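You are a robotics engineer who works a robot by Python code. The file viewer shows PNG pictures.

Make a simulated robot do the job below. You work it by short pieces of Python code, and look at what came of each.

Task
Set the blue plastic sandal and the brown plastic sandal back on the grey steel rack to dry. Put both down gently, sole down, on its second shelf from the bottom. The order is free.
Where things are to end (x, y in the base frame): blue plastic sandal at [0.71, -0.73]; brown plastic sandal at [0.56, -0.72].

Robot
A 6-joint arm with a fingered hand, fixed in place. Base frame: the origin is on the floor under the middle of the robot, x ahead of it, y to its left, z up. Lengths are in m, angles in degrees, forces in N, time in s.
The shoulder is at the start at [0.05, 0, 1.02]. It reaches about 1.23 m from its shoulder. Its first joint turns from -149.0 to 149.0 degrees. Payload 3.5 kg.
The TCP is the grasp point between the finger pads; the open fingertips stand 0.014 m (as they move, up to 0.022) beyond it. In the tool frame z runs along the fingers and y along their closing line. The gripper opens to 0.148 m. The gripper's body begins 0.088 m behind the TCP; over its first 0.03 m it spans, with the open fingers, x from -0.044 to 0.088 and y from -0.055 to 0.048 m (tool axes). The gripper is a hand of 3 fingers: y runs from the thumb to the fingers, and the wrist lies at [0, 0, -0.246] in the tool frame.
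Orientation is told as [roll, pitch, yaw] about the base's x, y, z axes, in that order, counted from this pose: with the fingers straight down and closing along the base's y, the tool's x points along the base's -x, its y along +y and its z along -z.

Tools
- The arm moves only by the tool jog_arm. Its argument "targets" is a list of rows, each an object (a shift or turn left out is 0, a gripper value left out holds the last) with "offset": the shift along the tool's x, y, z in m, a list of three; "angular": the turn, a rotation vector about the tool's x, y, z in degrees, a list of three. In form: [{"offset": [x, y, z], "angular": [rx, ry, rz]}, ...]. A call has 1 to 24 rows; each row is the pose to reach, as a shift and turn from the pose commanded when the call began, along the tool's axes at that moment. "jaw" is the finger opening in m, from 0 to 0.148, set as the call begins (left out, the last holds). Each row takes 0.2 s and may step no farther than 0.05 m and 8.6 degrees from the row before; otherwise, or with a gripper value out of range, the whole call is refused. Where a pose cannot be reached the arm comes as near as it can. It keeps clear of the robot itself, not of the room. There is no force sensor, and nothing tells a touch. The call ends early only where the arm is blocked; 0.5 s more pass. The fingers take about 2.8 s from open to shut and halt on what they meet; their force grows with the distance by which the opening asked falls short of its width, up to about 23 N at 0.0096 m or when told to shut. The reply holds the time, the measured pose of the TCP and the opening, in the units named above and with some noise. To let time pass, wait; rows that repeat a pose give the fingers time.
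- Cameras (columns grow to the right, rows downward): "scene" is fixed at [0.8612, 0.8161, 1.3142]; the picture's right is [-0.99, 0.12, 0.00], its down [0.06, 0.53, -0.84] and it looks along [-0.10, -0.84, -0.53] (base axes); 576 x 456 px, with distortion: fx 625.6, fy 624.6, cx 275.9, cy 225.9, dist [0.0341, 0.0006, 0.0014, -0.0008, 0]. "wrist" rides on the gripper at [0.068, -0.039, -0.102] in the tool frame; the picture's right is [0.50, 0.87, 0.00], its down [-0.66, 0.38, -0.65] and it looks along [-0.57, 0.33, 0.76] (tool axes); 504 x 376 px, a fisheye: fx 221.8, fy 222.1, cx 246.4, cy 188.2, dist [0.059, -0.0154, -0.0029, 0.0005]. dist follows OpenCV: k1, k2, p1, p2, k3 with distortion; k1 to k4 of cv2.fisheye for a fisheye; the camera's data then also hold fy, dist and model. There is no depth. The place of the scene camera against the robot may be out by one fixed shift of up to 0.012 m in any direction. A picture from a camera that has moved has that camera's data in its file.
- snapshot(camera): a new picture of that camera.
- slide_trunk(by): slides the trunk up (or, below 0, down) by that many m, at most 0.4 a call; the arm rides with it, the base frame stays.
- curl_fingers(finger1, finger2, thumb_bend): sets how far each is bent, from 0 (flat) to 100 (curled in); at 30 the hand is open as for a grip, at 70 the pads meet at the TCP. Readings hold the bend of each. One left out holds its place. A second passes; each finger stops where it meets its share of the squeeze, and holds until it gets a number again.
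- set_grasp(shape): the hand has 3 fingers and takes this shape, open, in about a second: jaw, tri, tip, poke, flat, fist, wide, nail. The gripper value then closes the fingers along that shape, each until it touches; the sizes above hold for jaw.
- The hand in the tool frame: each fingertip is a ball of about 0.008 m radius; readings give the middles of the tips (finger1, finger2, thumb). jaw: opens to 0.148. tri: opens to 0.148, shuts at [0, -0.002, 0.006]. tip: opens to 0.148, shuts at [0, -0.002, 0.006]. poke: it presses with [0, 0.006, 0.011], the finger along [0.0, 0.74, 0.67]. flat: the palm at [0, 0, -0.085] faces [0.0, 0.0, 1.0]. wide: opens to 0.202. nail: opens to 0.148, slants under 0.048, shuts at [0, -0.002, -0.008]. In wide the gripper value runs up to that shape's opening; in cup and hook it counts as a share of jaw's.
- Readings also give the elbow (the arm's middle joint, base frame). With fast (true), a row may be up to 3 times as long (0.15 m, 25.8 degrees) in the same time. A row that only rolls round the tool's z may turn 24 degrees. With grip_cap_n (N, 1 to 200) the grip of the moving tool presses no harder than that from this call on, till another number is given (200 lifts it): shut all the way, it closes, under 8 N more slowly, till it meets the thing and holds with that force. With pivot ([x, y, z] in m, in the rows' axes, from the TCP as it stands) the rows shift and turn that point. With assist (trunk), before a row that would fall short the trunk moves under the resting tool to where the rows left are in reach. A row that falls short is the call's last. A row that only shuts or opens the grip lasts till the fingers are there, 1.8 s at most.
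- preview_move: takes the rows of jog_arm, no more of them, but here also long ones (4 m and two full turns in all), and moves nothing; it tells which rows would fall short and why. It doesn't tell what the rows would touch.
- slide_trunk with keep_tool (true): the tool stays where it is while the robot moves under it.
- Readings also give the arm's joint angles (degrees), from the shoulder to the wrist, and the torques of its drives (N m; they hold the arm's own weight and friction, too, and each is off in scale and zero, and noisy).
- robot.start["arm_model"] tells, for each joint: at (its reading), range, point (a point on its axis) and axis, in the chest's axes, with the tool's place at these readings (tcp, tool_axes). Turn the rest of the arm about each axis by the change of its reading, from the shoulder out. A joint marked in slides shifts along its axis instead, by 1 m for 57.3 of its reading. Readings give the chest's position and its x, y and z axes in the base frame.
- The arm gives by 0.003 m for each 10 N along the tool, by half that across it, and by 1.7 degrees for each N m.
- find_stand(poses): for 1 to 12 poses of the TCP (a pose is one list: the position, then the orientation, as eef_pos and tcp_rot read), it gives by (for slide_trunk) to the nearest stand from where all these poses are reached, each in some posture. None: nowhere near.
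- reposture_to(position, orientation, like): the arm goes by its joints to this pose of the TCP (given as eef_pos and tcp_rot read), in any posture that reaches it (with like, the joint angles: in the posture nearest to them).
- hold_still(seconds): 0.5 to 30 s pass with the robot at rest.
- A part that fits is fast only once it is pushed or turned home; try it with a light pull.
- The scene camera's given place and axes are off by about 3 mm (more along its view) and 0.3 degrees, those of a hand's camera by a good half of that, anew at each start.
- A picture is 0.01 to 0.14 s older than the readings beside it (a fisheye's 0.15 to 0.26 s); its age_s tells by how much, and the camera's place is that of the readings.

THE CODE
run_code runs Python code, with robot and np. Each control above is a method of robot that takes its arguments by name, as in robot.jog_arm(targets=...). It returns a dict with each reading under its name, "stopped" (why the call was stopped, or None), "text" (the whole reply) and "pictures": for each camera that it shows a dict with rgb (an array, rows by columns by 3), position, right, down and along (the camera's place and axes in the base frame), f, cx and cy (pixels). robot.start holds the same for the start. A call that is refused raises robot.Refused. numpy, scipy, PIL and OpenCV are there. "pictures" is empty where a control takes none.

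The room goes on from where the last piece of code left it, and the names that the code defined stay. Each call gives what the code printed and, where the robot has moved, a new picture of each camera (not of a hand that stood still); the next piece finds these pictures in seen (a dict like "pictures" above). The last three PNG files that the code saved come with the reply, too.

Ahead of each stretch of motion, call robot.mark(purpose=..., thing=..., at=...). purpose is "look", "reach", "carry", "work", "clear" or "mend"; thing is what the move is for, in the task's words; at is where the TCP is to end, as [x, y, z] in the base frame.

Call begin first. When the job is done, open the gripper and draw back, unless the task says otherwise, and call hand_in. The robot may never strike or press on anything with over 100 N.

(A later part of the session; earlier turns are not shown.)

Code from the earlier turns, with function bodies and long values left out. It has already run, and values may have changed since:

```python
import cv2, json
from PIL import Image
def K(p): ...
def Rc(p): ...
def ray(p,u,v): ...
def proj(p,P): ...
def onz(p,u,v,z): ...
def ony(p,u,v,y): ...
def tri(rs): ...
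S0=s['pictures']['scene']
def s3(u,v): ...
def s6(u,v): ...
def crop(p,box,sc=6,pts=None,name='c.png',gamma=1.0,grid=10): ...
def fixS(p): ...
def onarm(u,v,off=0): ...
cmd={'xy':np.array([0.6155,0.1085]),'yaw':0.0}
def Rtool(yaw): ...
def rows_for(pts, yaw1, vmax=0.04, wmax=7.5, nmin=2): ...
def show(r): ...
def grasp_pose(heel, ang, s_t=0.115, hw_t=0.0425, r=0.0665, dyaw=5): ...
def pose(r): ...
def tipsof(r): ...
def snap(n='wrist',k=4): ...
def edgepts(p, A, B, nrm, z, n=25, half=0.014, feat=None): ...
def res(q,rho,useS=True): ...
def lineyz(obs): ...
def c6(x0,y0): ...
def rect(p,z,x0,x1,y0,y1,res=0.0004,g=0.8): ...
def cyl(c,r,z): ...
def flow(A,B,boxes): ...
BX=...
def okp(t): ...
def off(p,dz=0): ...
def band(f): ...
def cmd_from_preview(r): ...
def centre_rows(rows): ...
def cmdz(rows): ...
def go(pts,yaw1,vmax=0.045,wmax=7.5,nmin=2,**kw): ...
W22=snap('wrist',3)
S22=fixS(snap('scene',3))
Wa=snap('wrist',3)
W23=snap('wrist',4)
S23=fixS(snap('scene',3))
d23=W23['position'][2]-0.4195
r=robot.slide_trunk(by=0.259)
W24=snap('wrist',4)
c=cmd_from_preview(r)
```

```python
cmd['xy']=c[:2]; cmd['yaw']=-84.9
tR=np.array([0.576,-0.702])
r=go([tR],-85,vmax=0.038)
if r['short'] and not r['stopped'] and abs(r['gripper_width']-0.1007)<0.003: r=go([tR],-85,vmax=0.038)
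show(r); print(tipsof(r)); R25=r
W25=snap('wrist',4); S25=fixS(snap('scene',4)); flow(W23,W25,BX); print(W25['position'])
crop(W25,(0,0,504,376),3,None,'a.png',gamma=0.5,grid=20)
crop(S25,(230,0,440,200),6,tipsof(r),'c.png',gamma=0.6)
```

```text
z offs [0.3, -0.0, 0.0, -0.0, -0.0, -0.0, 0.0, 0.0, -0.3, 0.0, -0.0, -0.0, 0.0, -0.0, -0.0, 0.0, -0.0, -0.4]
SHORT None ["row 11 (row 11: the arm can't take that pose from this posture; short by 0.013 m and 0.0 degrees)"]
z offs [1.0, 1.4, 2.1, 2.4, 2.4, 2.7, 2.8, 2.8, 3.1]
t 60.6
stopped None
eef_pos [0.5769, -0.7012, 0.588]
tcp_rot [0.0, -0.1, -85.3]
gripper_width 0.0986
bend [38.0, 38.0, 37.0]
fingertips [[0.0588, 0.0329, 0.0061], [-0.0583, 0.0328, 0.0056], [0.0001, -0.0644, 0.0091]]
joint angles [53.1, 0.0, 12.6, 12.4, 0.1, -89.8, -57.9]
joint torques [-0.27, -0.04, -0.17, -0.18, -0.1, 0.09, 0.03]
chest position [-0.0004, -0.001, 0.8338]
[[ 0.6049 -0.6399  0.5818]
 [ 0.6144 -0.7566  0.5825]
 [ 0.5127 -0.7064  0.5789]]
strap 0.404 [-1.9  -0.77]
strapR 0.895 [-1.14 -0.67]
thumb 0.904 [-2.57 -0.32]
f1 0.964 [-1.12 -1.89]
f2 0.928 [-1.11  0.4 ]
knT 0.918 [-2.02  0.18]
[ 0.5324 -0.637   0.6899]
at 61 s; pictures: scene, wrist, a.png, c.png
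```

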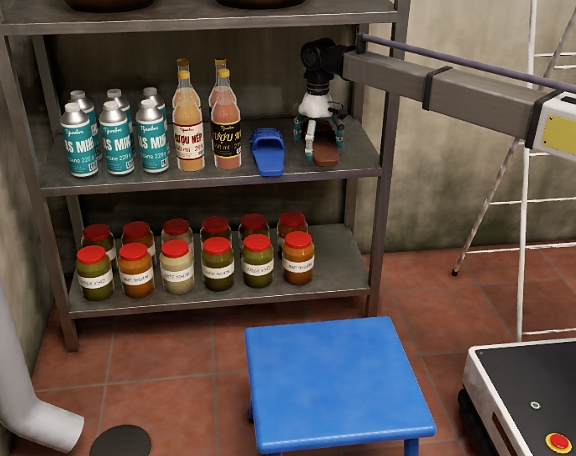

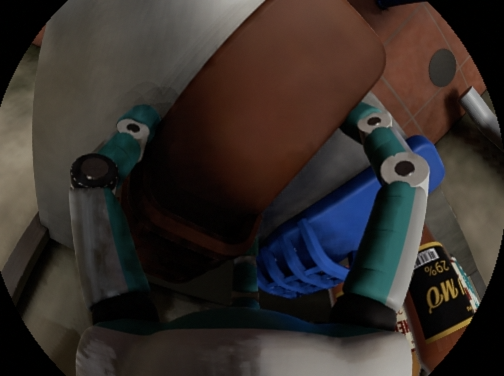

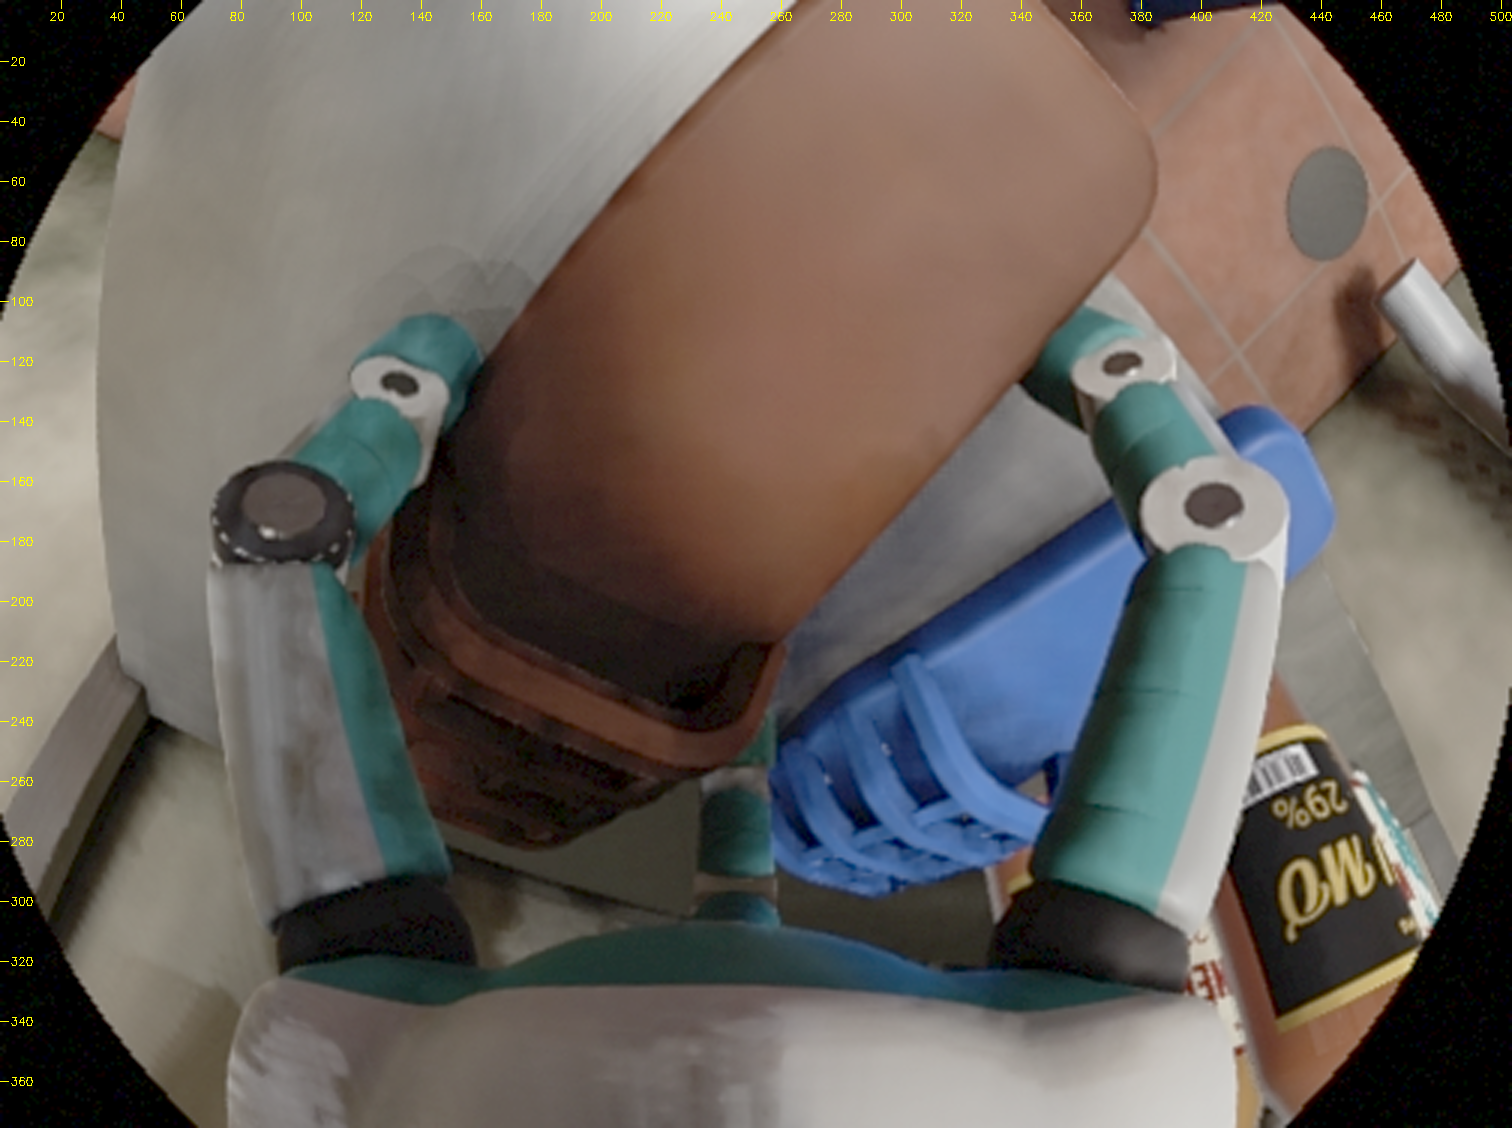

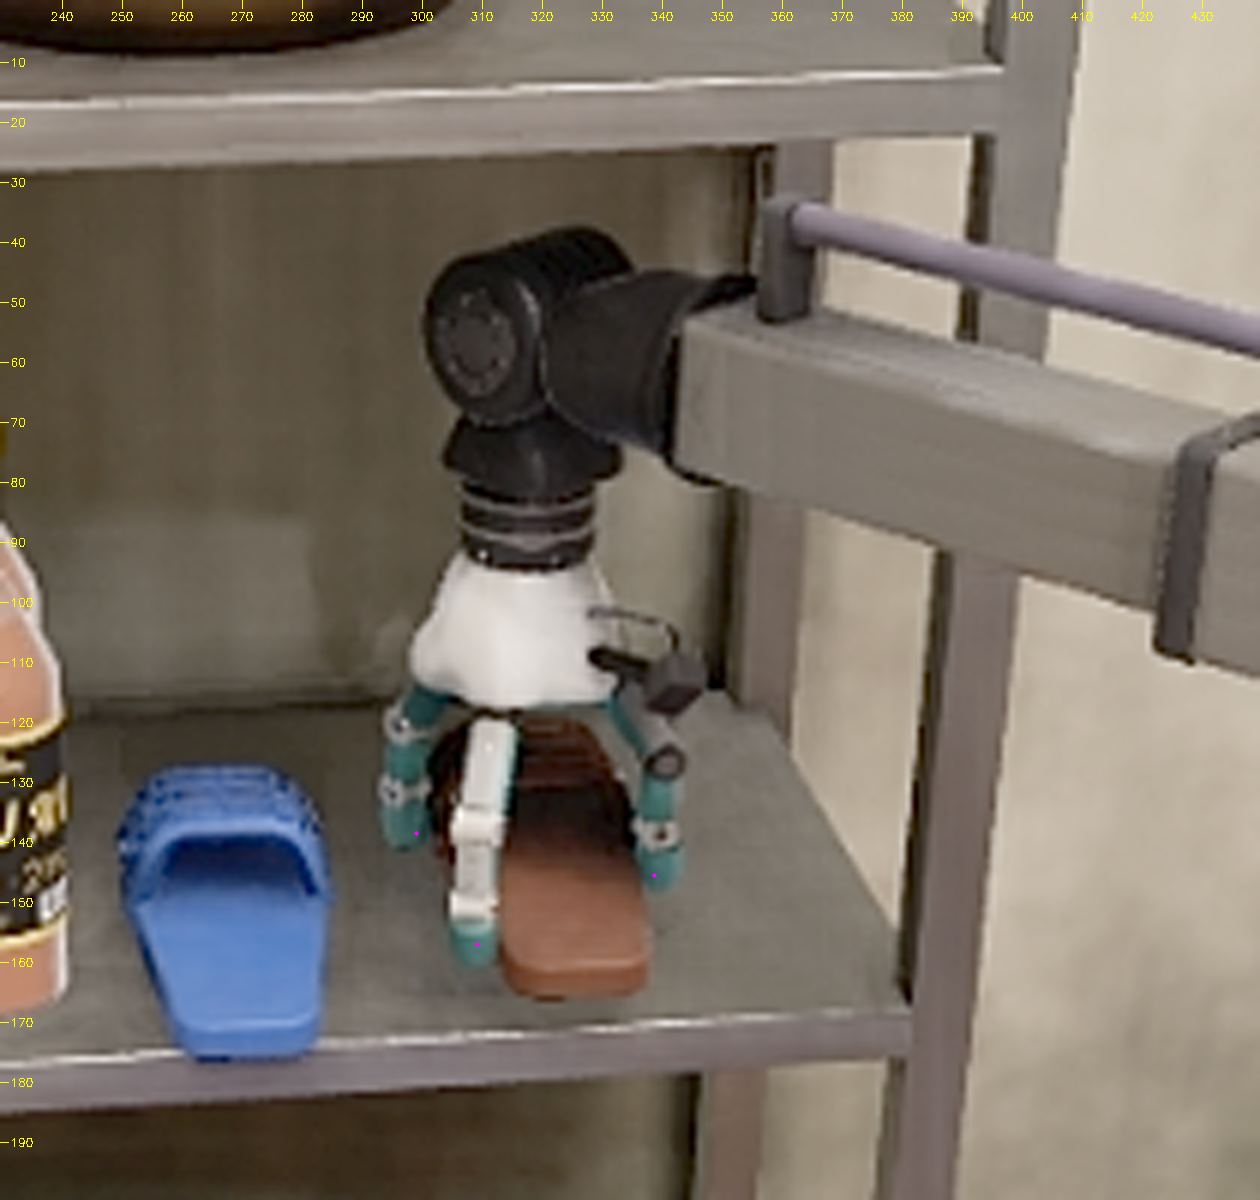

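```python
r=robot.slide_trunk(by=-0.0225); show(r); print(tipsof(r)); R26=r
W26=snap('wrist',3); S26=fixS(snap('scene',4)); print(W26['position'])
crop(S26,(245,90,375,200),9,tipsof(r),'c.png',gamma=0.6)
```

```text
t 61.3
stopped None
eef_pos [0.5758, -0.7015, 0.566]
tcp_rot [-0.1, -0.1, -85.1]
gripper_width 0.0988
bend [38.0, 38.0, 37.0]
fingertips [[0.0588, 0.0329, 0.0061], [-0.0583, 0.0328, 0.0056], [0.0001, -0.0644, 0.0091]]
joint angles [53.0, 0.0, 12.6, 12.4, -0.3, -89.9, -57.9]
joint torques [0.29, -0.04, -0.48, -0.71, 0.06, -0.21, 0.05]
chest position [-0.0013, 0.0007, 0.81]
[[ 0.6035 -0.6401  0.5597]
 [ 0.6135 -0.7568  0.5604]
 [ 0.5116 -0.7069  0.557 ]]
[ 0.5323 -0.6357  0.6679]
at 61 s; pictures: scene, wrist, c.png
```

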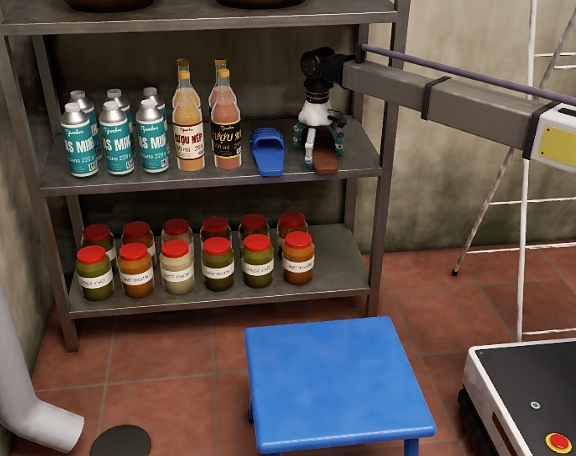

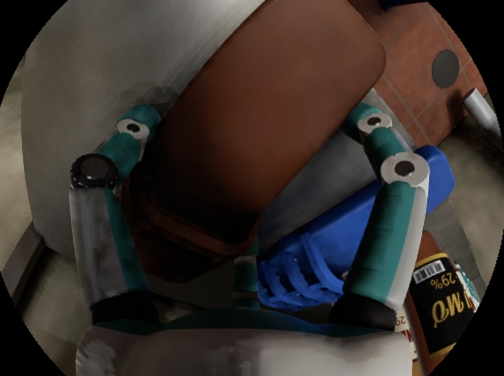

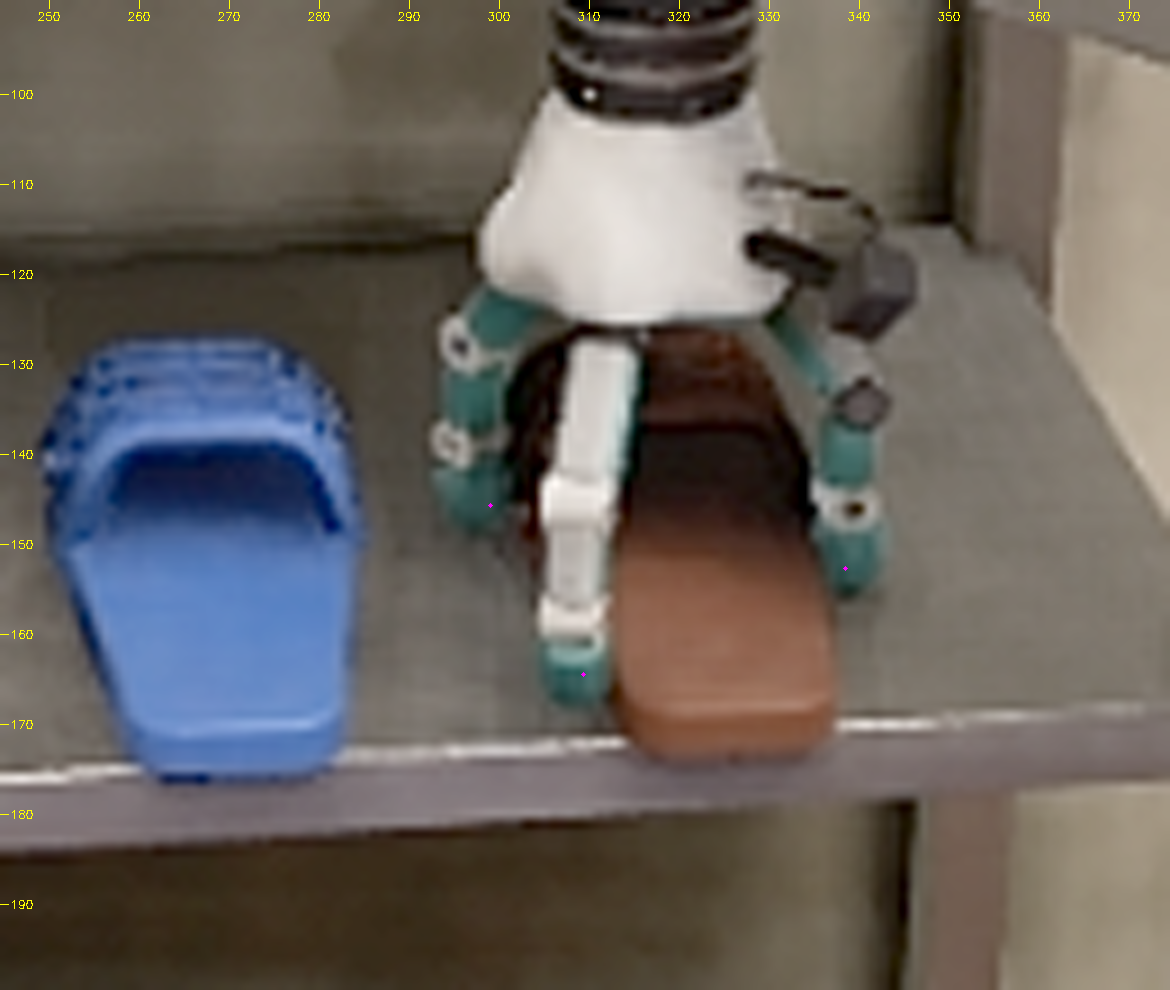

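```python
robot.mark(purpose='clear',thing='brown plastic sandal',at=[0.58,-0.38,0.588])
r=robot.curl_fingers(finger1=30,finger2=30,thumb_bend=30); show(r); print(tipsof(r))
if r['bend'][2]<33 and r['bend'][1]<34.5:
    r=robot.slide_trunk(by=0.022); show(r); print(tipsof(r))
R27=r
W27=snap('wrist',3); S27=fixS(snap('scene',4))
crop(S27,(245,90,375,200),9,tipsof(r),'c.png',gamma=0.6)
crop(W27,(0,0,504,376),2,None,'a.png',gamma=0.5,grid=20)
```

```text
t 62.3
stopped None
eef_pos [0.5762, -0.7017, 0.567]
tcp_rot [-0.9, 0.0, -85.3]
gripper_width 0.0994
bend [37.0, 37.0, 33.0]
fingertips [[0.0589, 0.0331, 0.0088], [-0.0594, 0.0337, 0.0089], [0.0, -0.0631, 0.0121]]
joint angles [52.9, 0.0, 12.7, 12.5, -0.7, -90.6, -57.6]
joint torques [0.51, -0.04, -2.35, -2.41, 0.28, -0.2, -0.02]
chest position [-0.0002, 0.0009, 0.8107]
[[ 0.6042 -0.6403  0.5577]
 [ 0.6145 -0.7582  0.5576]
 [ 0.5131 -0.7069  0.5559]]
at 62 s; pictures: scene, wrist, c.png, a.png
```

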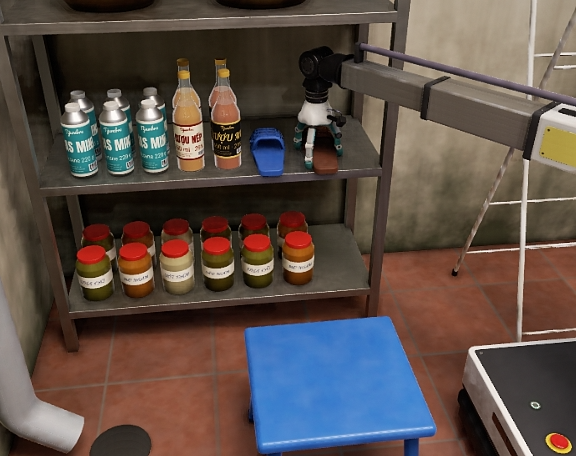

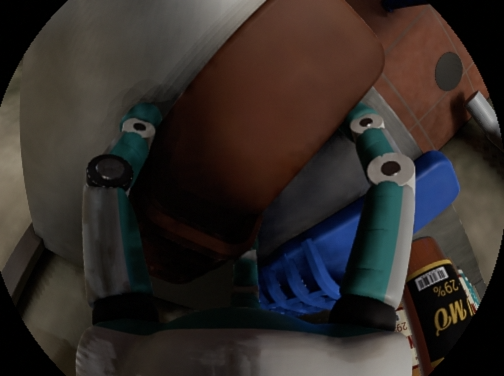

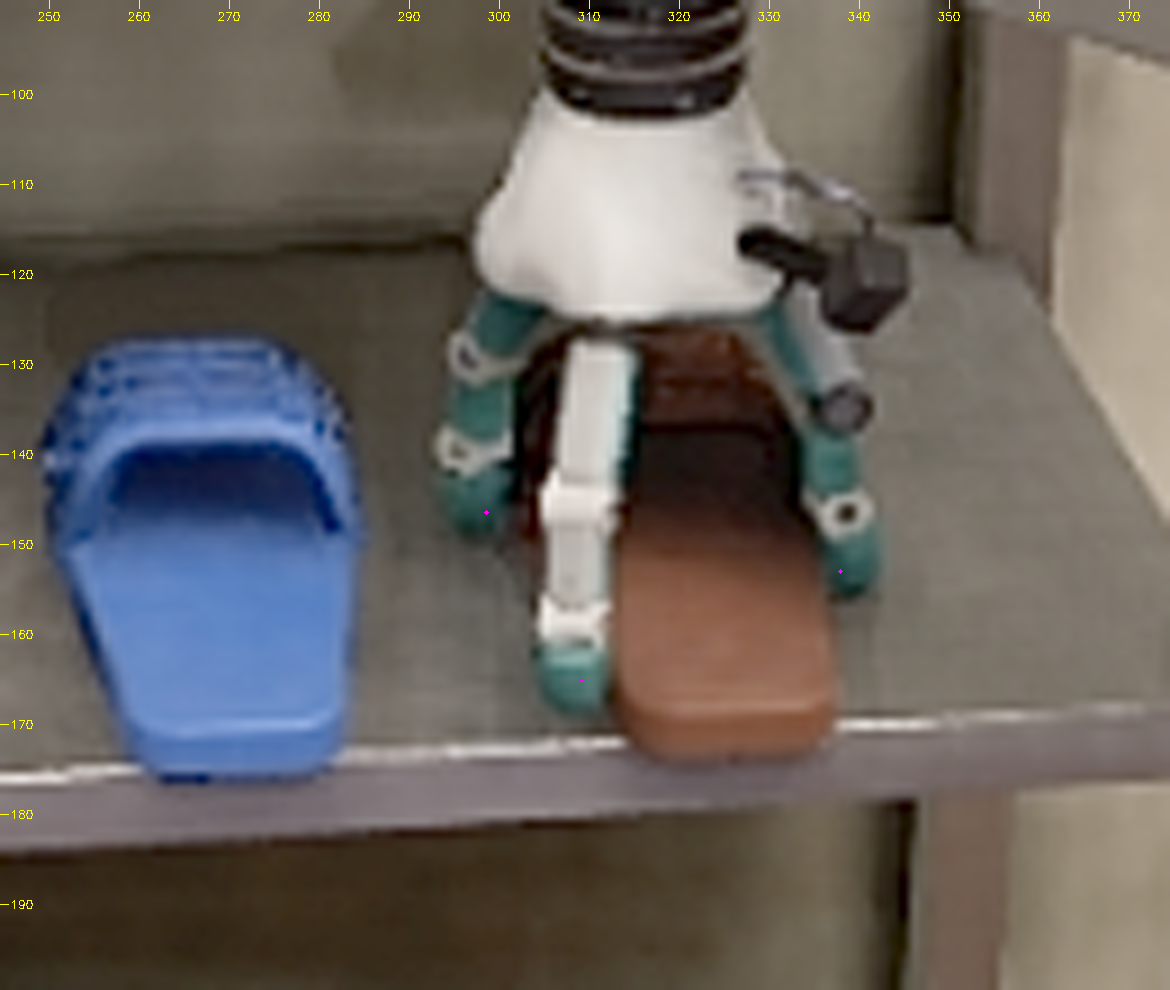

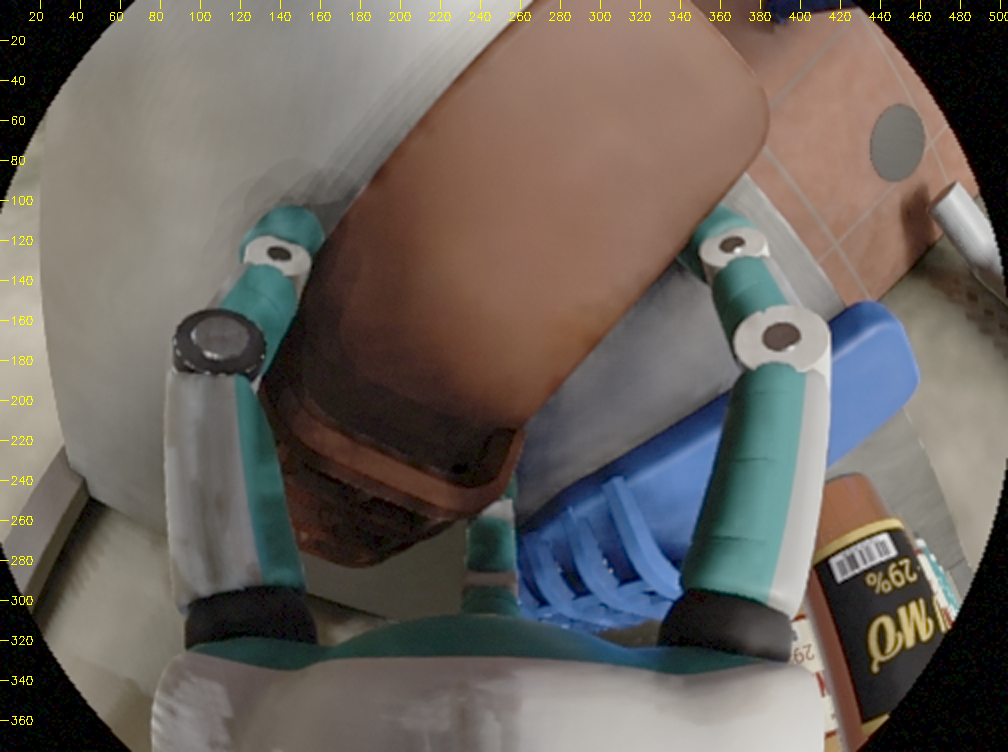

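```python
r=robot.slide_trunk(by=0.006); show(r); print(tipsof(r))
if r['gripper_width']>0.115:
    r=robot.slide_trunk(by=0.016); show(r); print(tipsof(r))
R27=r
W27=snap('wrist',3); S27=fixS(snap('scene',4))
crop(S27,(245,90,375,200),9,tipsof(r),'c.png',gamma=0.6)
crop(W27,(0,0,504,376),2,None,'a.png',gamma=0.5,grid=20)
```

```text
t 63.2
stopped None
eef_pos [0.5781, -0.7017, 0.5722]
tcp_rot [0.0, -0.2, -85.2]
gripper_width 0.1246
bend [31.0, 31.0, 31.0]
fingertips [[0.0701, 0.0391, 0.0061], [-0.0695, 0.0396, 0.006], [-0.0002, -0.0811, 0.0073]]
joint angles [53.1, 0.0, 12.6, 12.4, -0.1, -89.8, -57.8]
joint torques [0.59, -0.04, -0.02, -0.13, 0.1, 0.07, -0.05]
chest position [0.0006, -0.0005, 0.818]
[[ 0.6112 -0.6286  0.5659]
 [ 0.6234 -0.7677  0.5664]
 [ 0.4973 -0.7087  0.5649]]
t 63.9
stopped None
eef_pos [0.5754, -0.7016, 0.5879]
tcp_rot [0.1, -0.2, -85.2]
gripper_width 0.1266
bend [30.0, 30.0, 30.0]
fingertips [[0.0712, 0.0412, 0.007], [-0.0705, 0.0409, 0.0062], [-0.0002, -0.0831, 0.0059]]
joint angles [53.1, 0.0, 12.6, 12.4, 0.0, -89.8, -57.9]
joint torques [-0.29, -0.04, 0.39, 0.25, -0.05, -0.04, 0.01]
chest position [-0.0011, -0.0005, 0.8341]
[[ 0.6105 -0.6272  0.5807]
 [ 0.6221 -0.7685  0.582 ]
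 [ 0.4926 -0.7088  0.5819]]
at 64 s; pictures: scene, wrist, c.png, a.png
```

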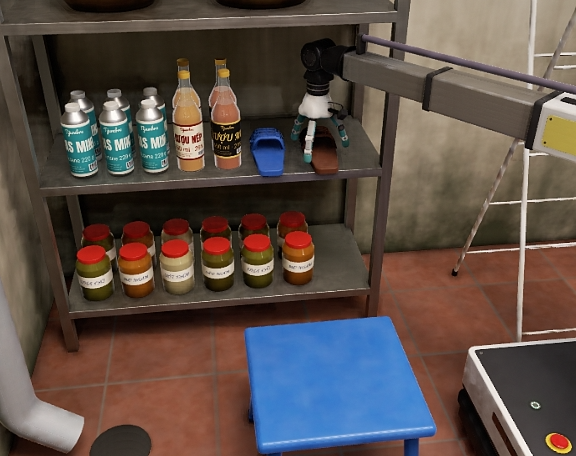

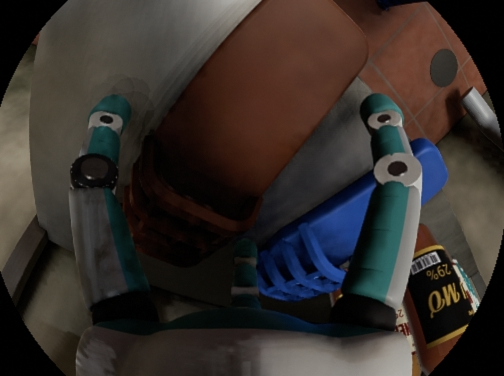

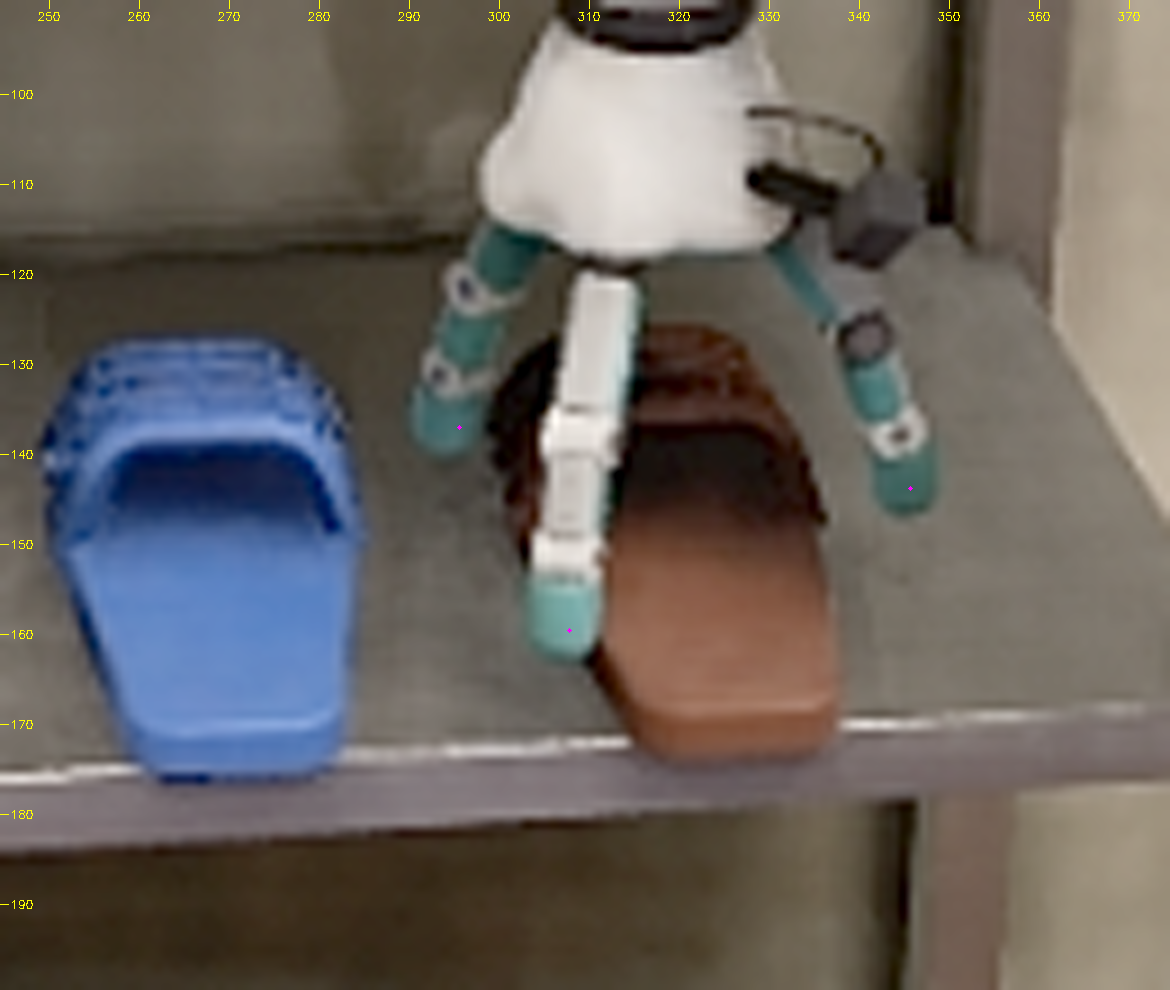

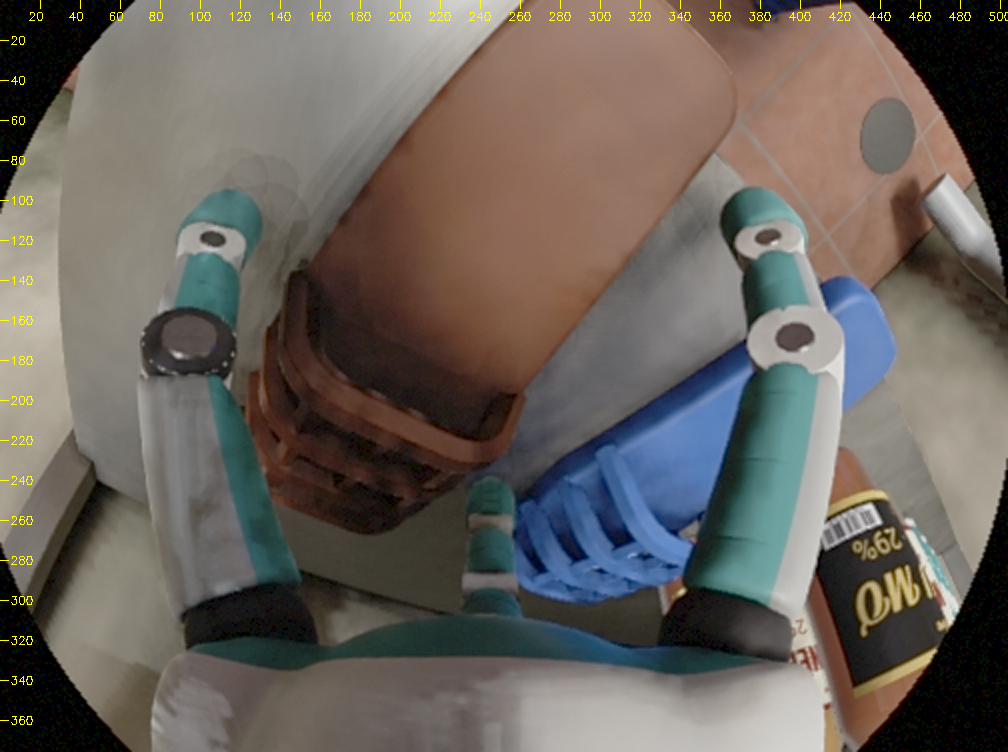

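```python
c=cmd_from_preview(R27); cmd['xy']=c[:2]; print(c)
r=go([[0.58,-0.38]],cmd['yaw'],vmax=0.042)
if r['short'] and not r['stopped'] and r['eef_pos'][1]<-0.46: r=go([[0.58,-0.38]],cmd['yaw'],vmax=0.042)
show(r)
W28=snap('wrist',4); S28=fixS(snap('scene',4))
Image.fromarray(np.hstack([rect(S27,0.566,0.48,0.80,-0.90,-0.58,0.0004,0.6),rect(W27,0.566,0.48,0.80,-0.90,-0.58,0.0004,0.5)])).save('b.png')
Image.fromarray(S28['rgb']).resize((1440,1140),Image.LANCZOS).save('c.png')
d=np.abs(cv2.GaussianBlur(S28['rgb'],(0,0),1).astype(int)-cv2.GaussianBlur(S0['rgb'],(0,0),1)).max(2)
Image.fromarray(np.clip(d*4,0,255).astype(np.uint8)).resize((1152,912)).save('a.png')
```

```text
[ 0.5767 -0.7015  0.5874]
z offs [0.3, -0.0, 0.0, -0.0, -0.0, -0.0, 0.0, 0.0, -0.3, -0.3, -0.0]
t 66.6
stopped None
eef_pos [0.5791, -0.3781, 0.5869]
tcp_rot [0.1, -0.2, -85.2]
gripper_width 0.1266
bend [30.0, 30.0, 30.0]
fingertips [[0.0712, 0.0412, 0.007], [-0.0705, 0.0409, 0.0062], [-0.0002, -0.0831, 0.0059]]
joint angles [35.6, 0.0, 6.1, 5.9, -0.1, -89.8, -40.3]
joint torques [0.56, -0.04, 0.42, 0.36, 0.09, -0.09, -0.04]
chest position [-0.0011, -0.0001, 0.8329]
at 67 s; pictures: scene, wrist, b.png, c.png, a.png
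```

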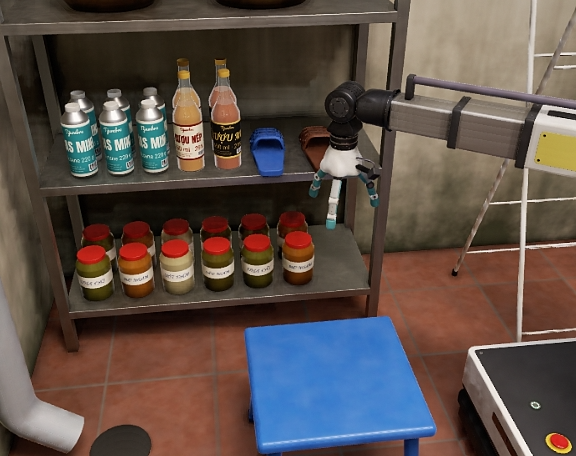

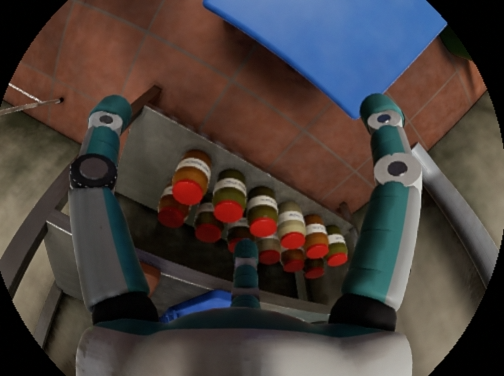

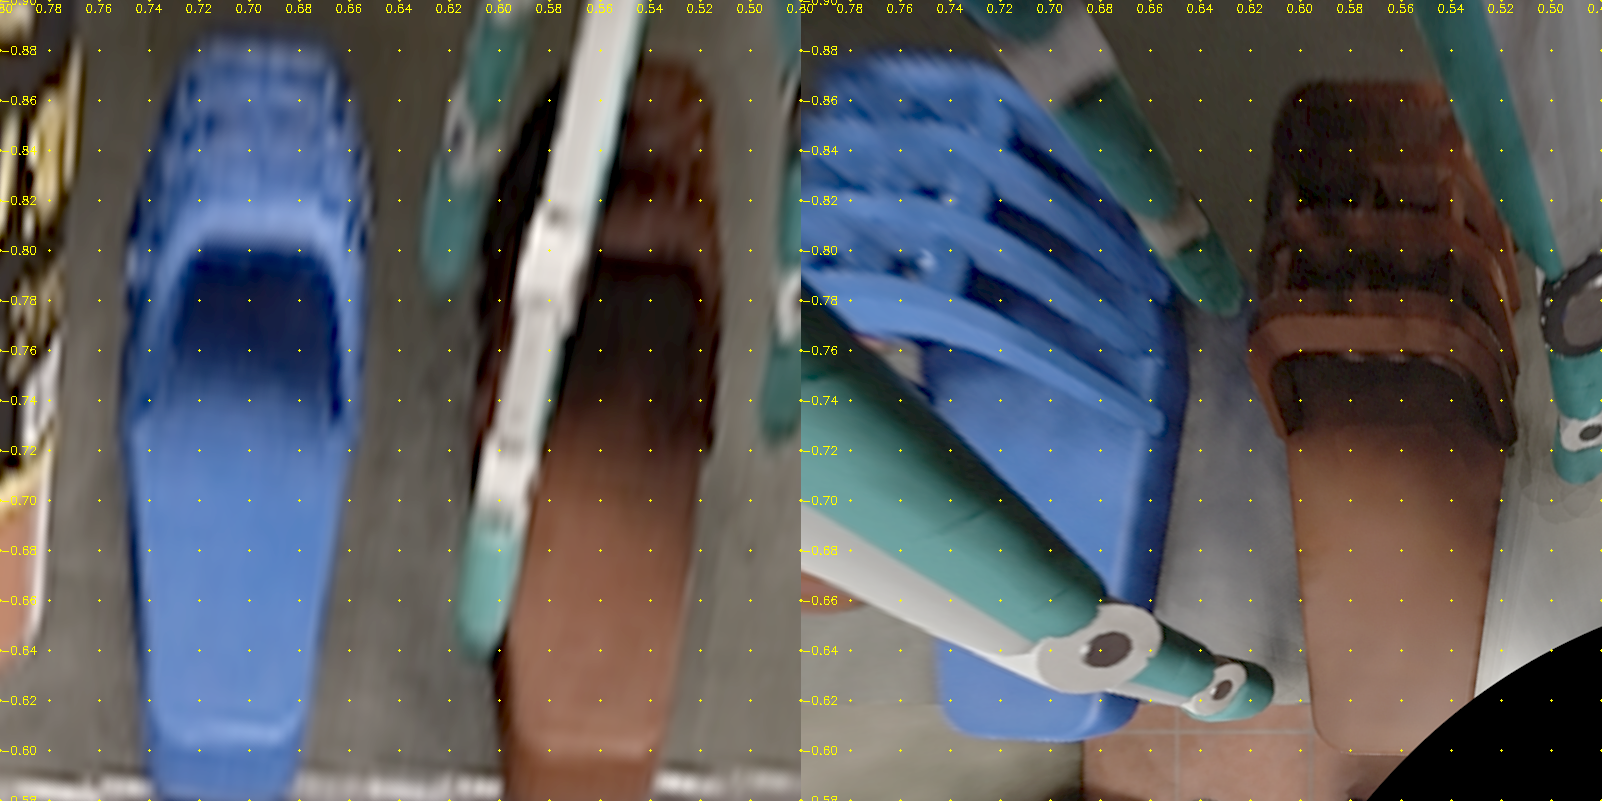

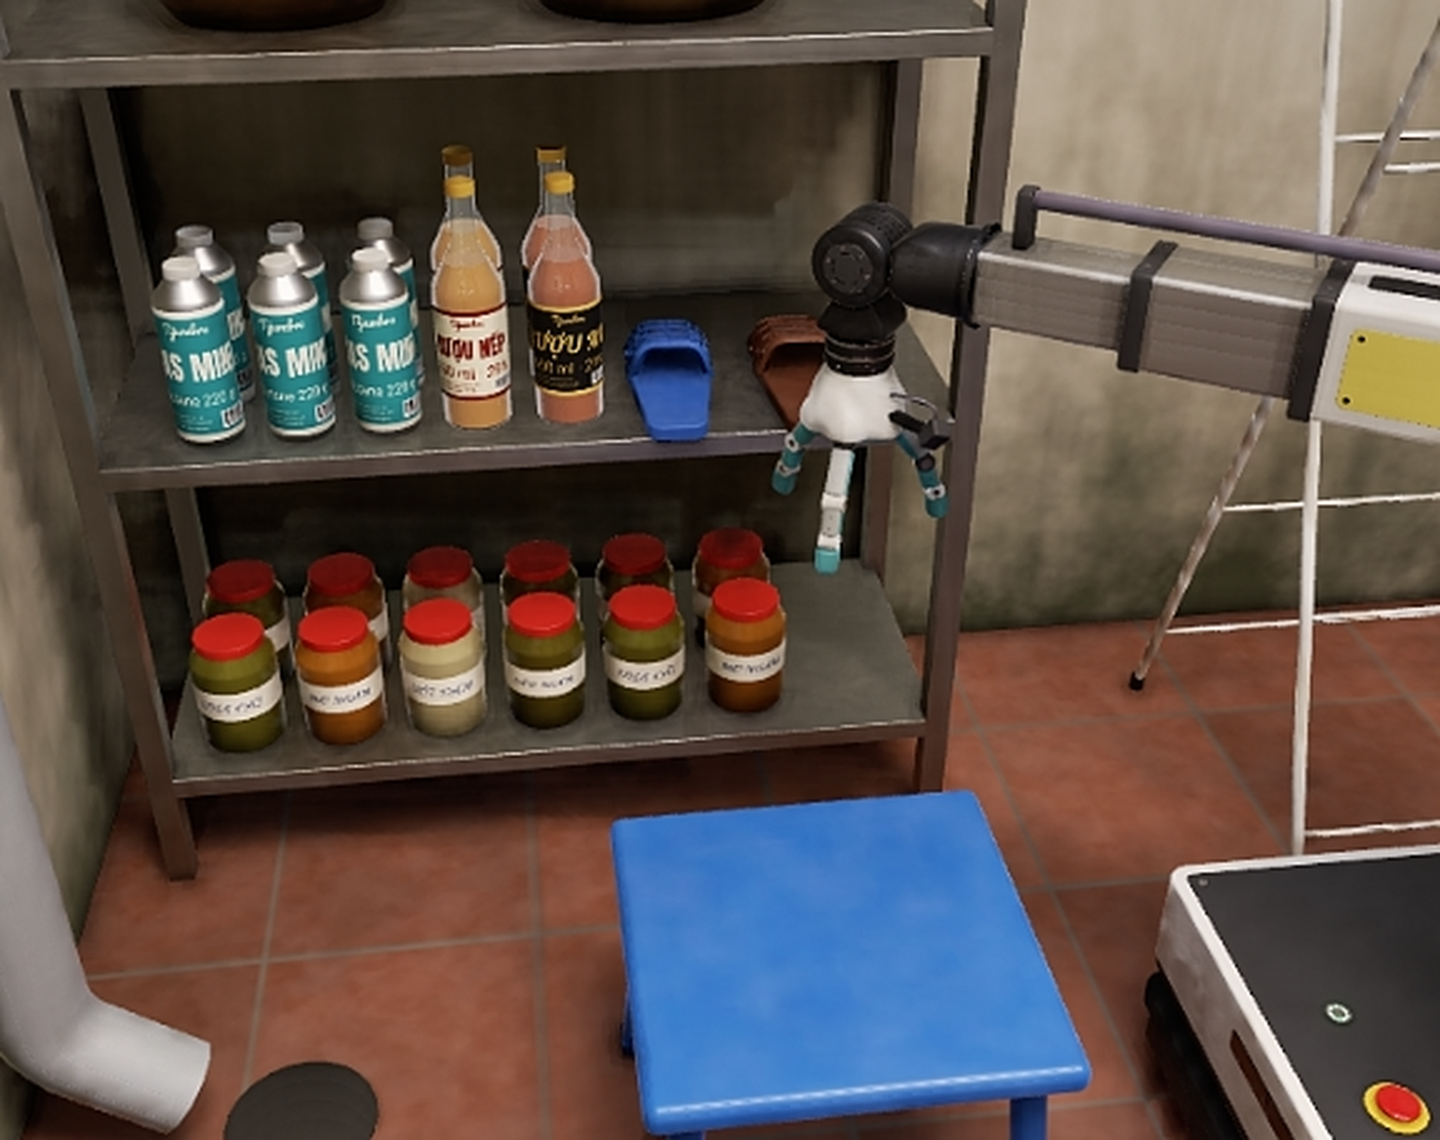

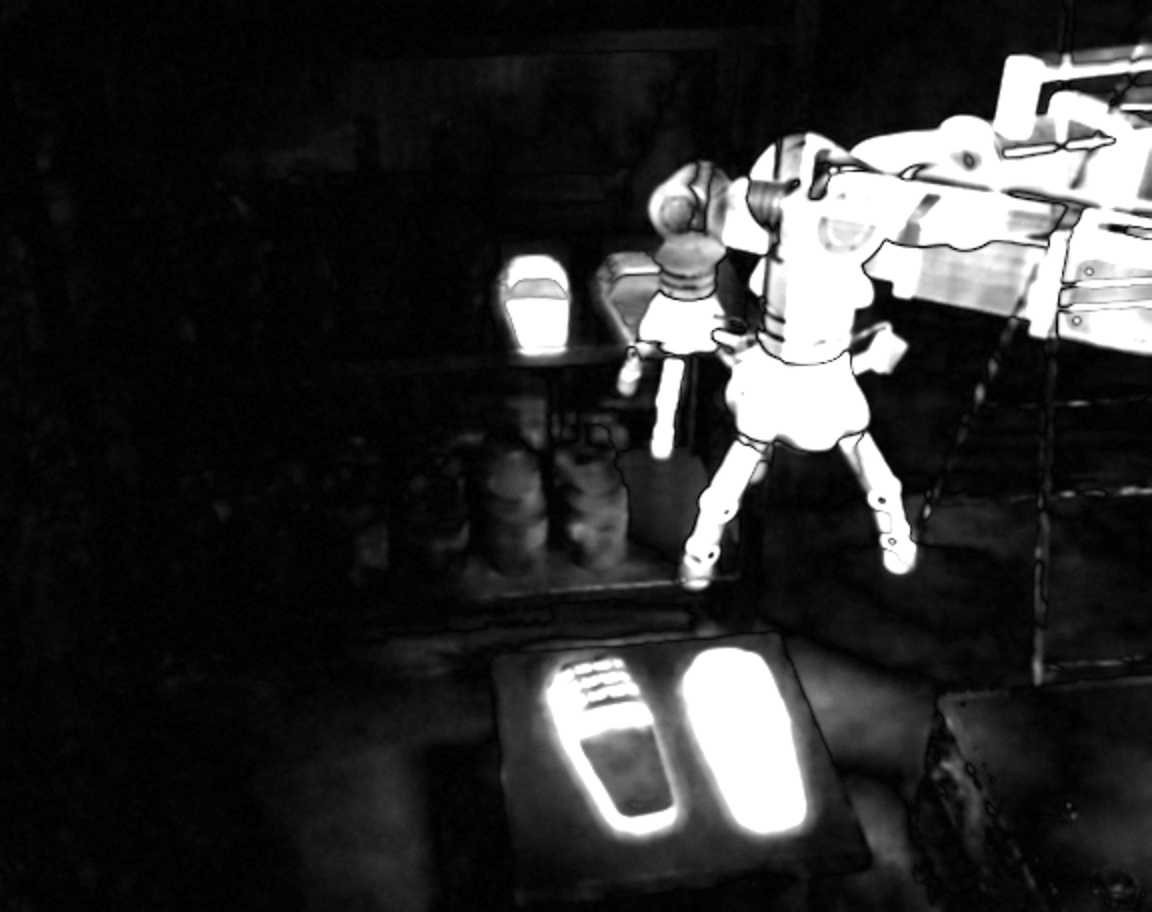

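Request:
hand_in()

```text
Handed in.
```

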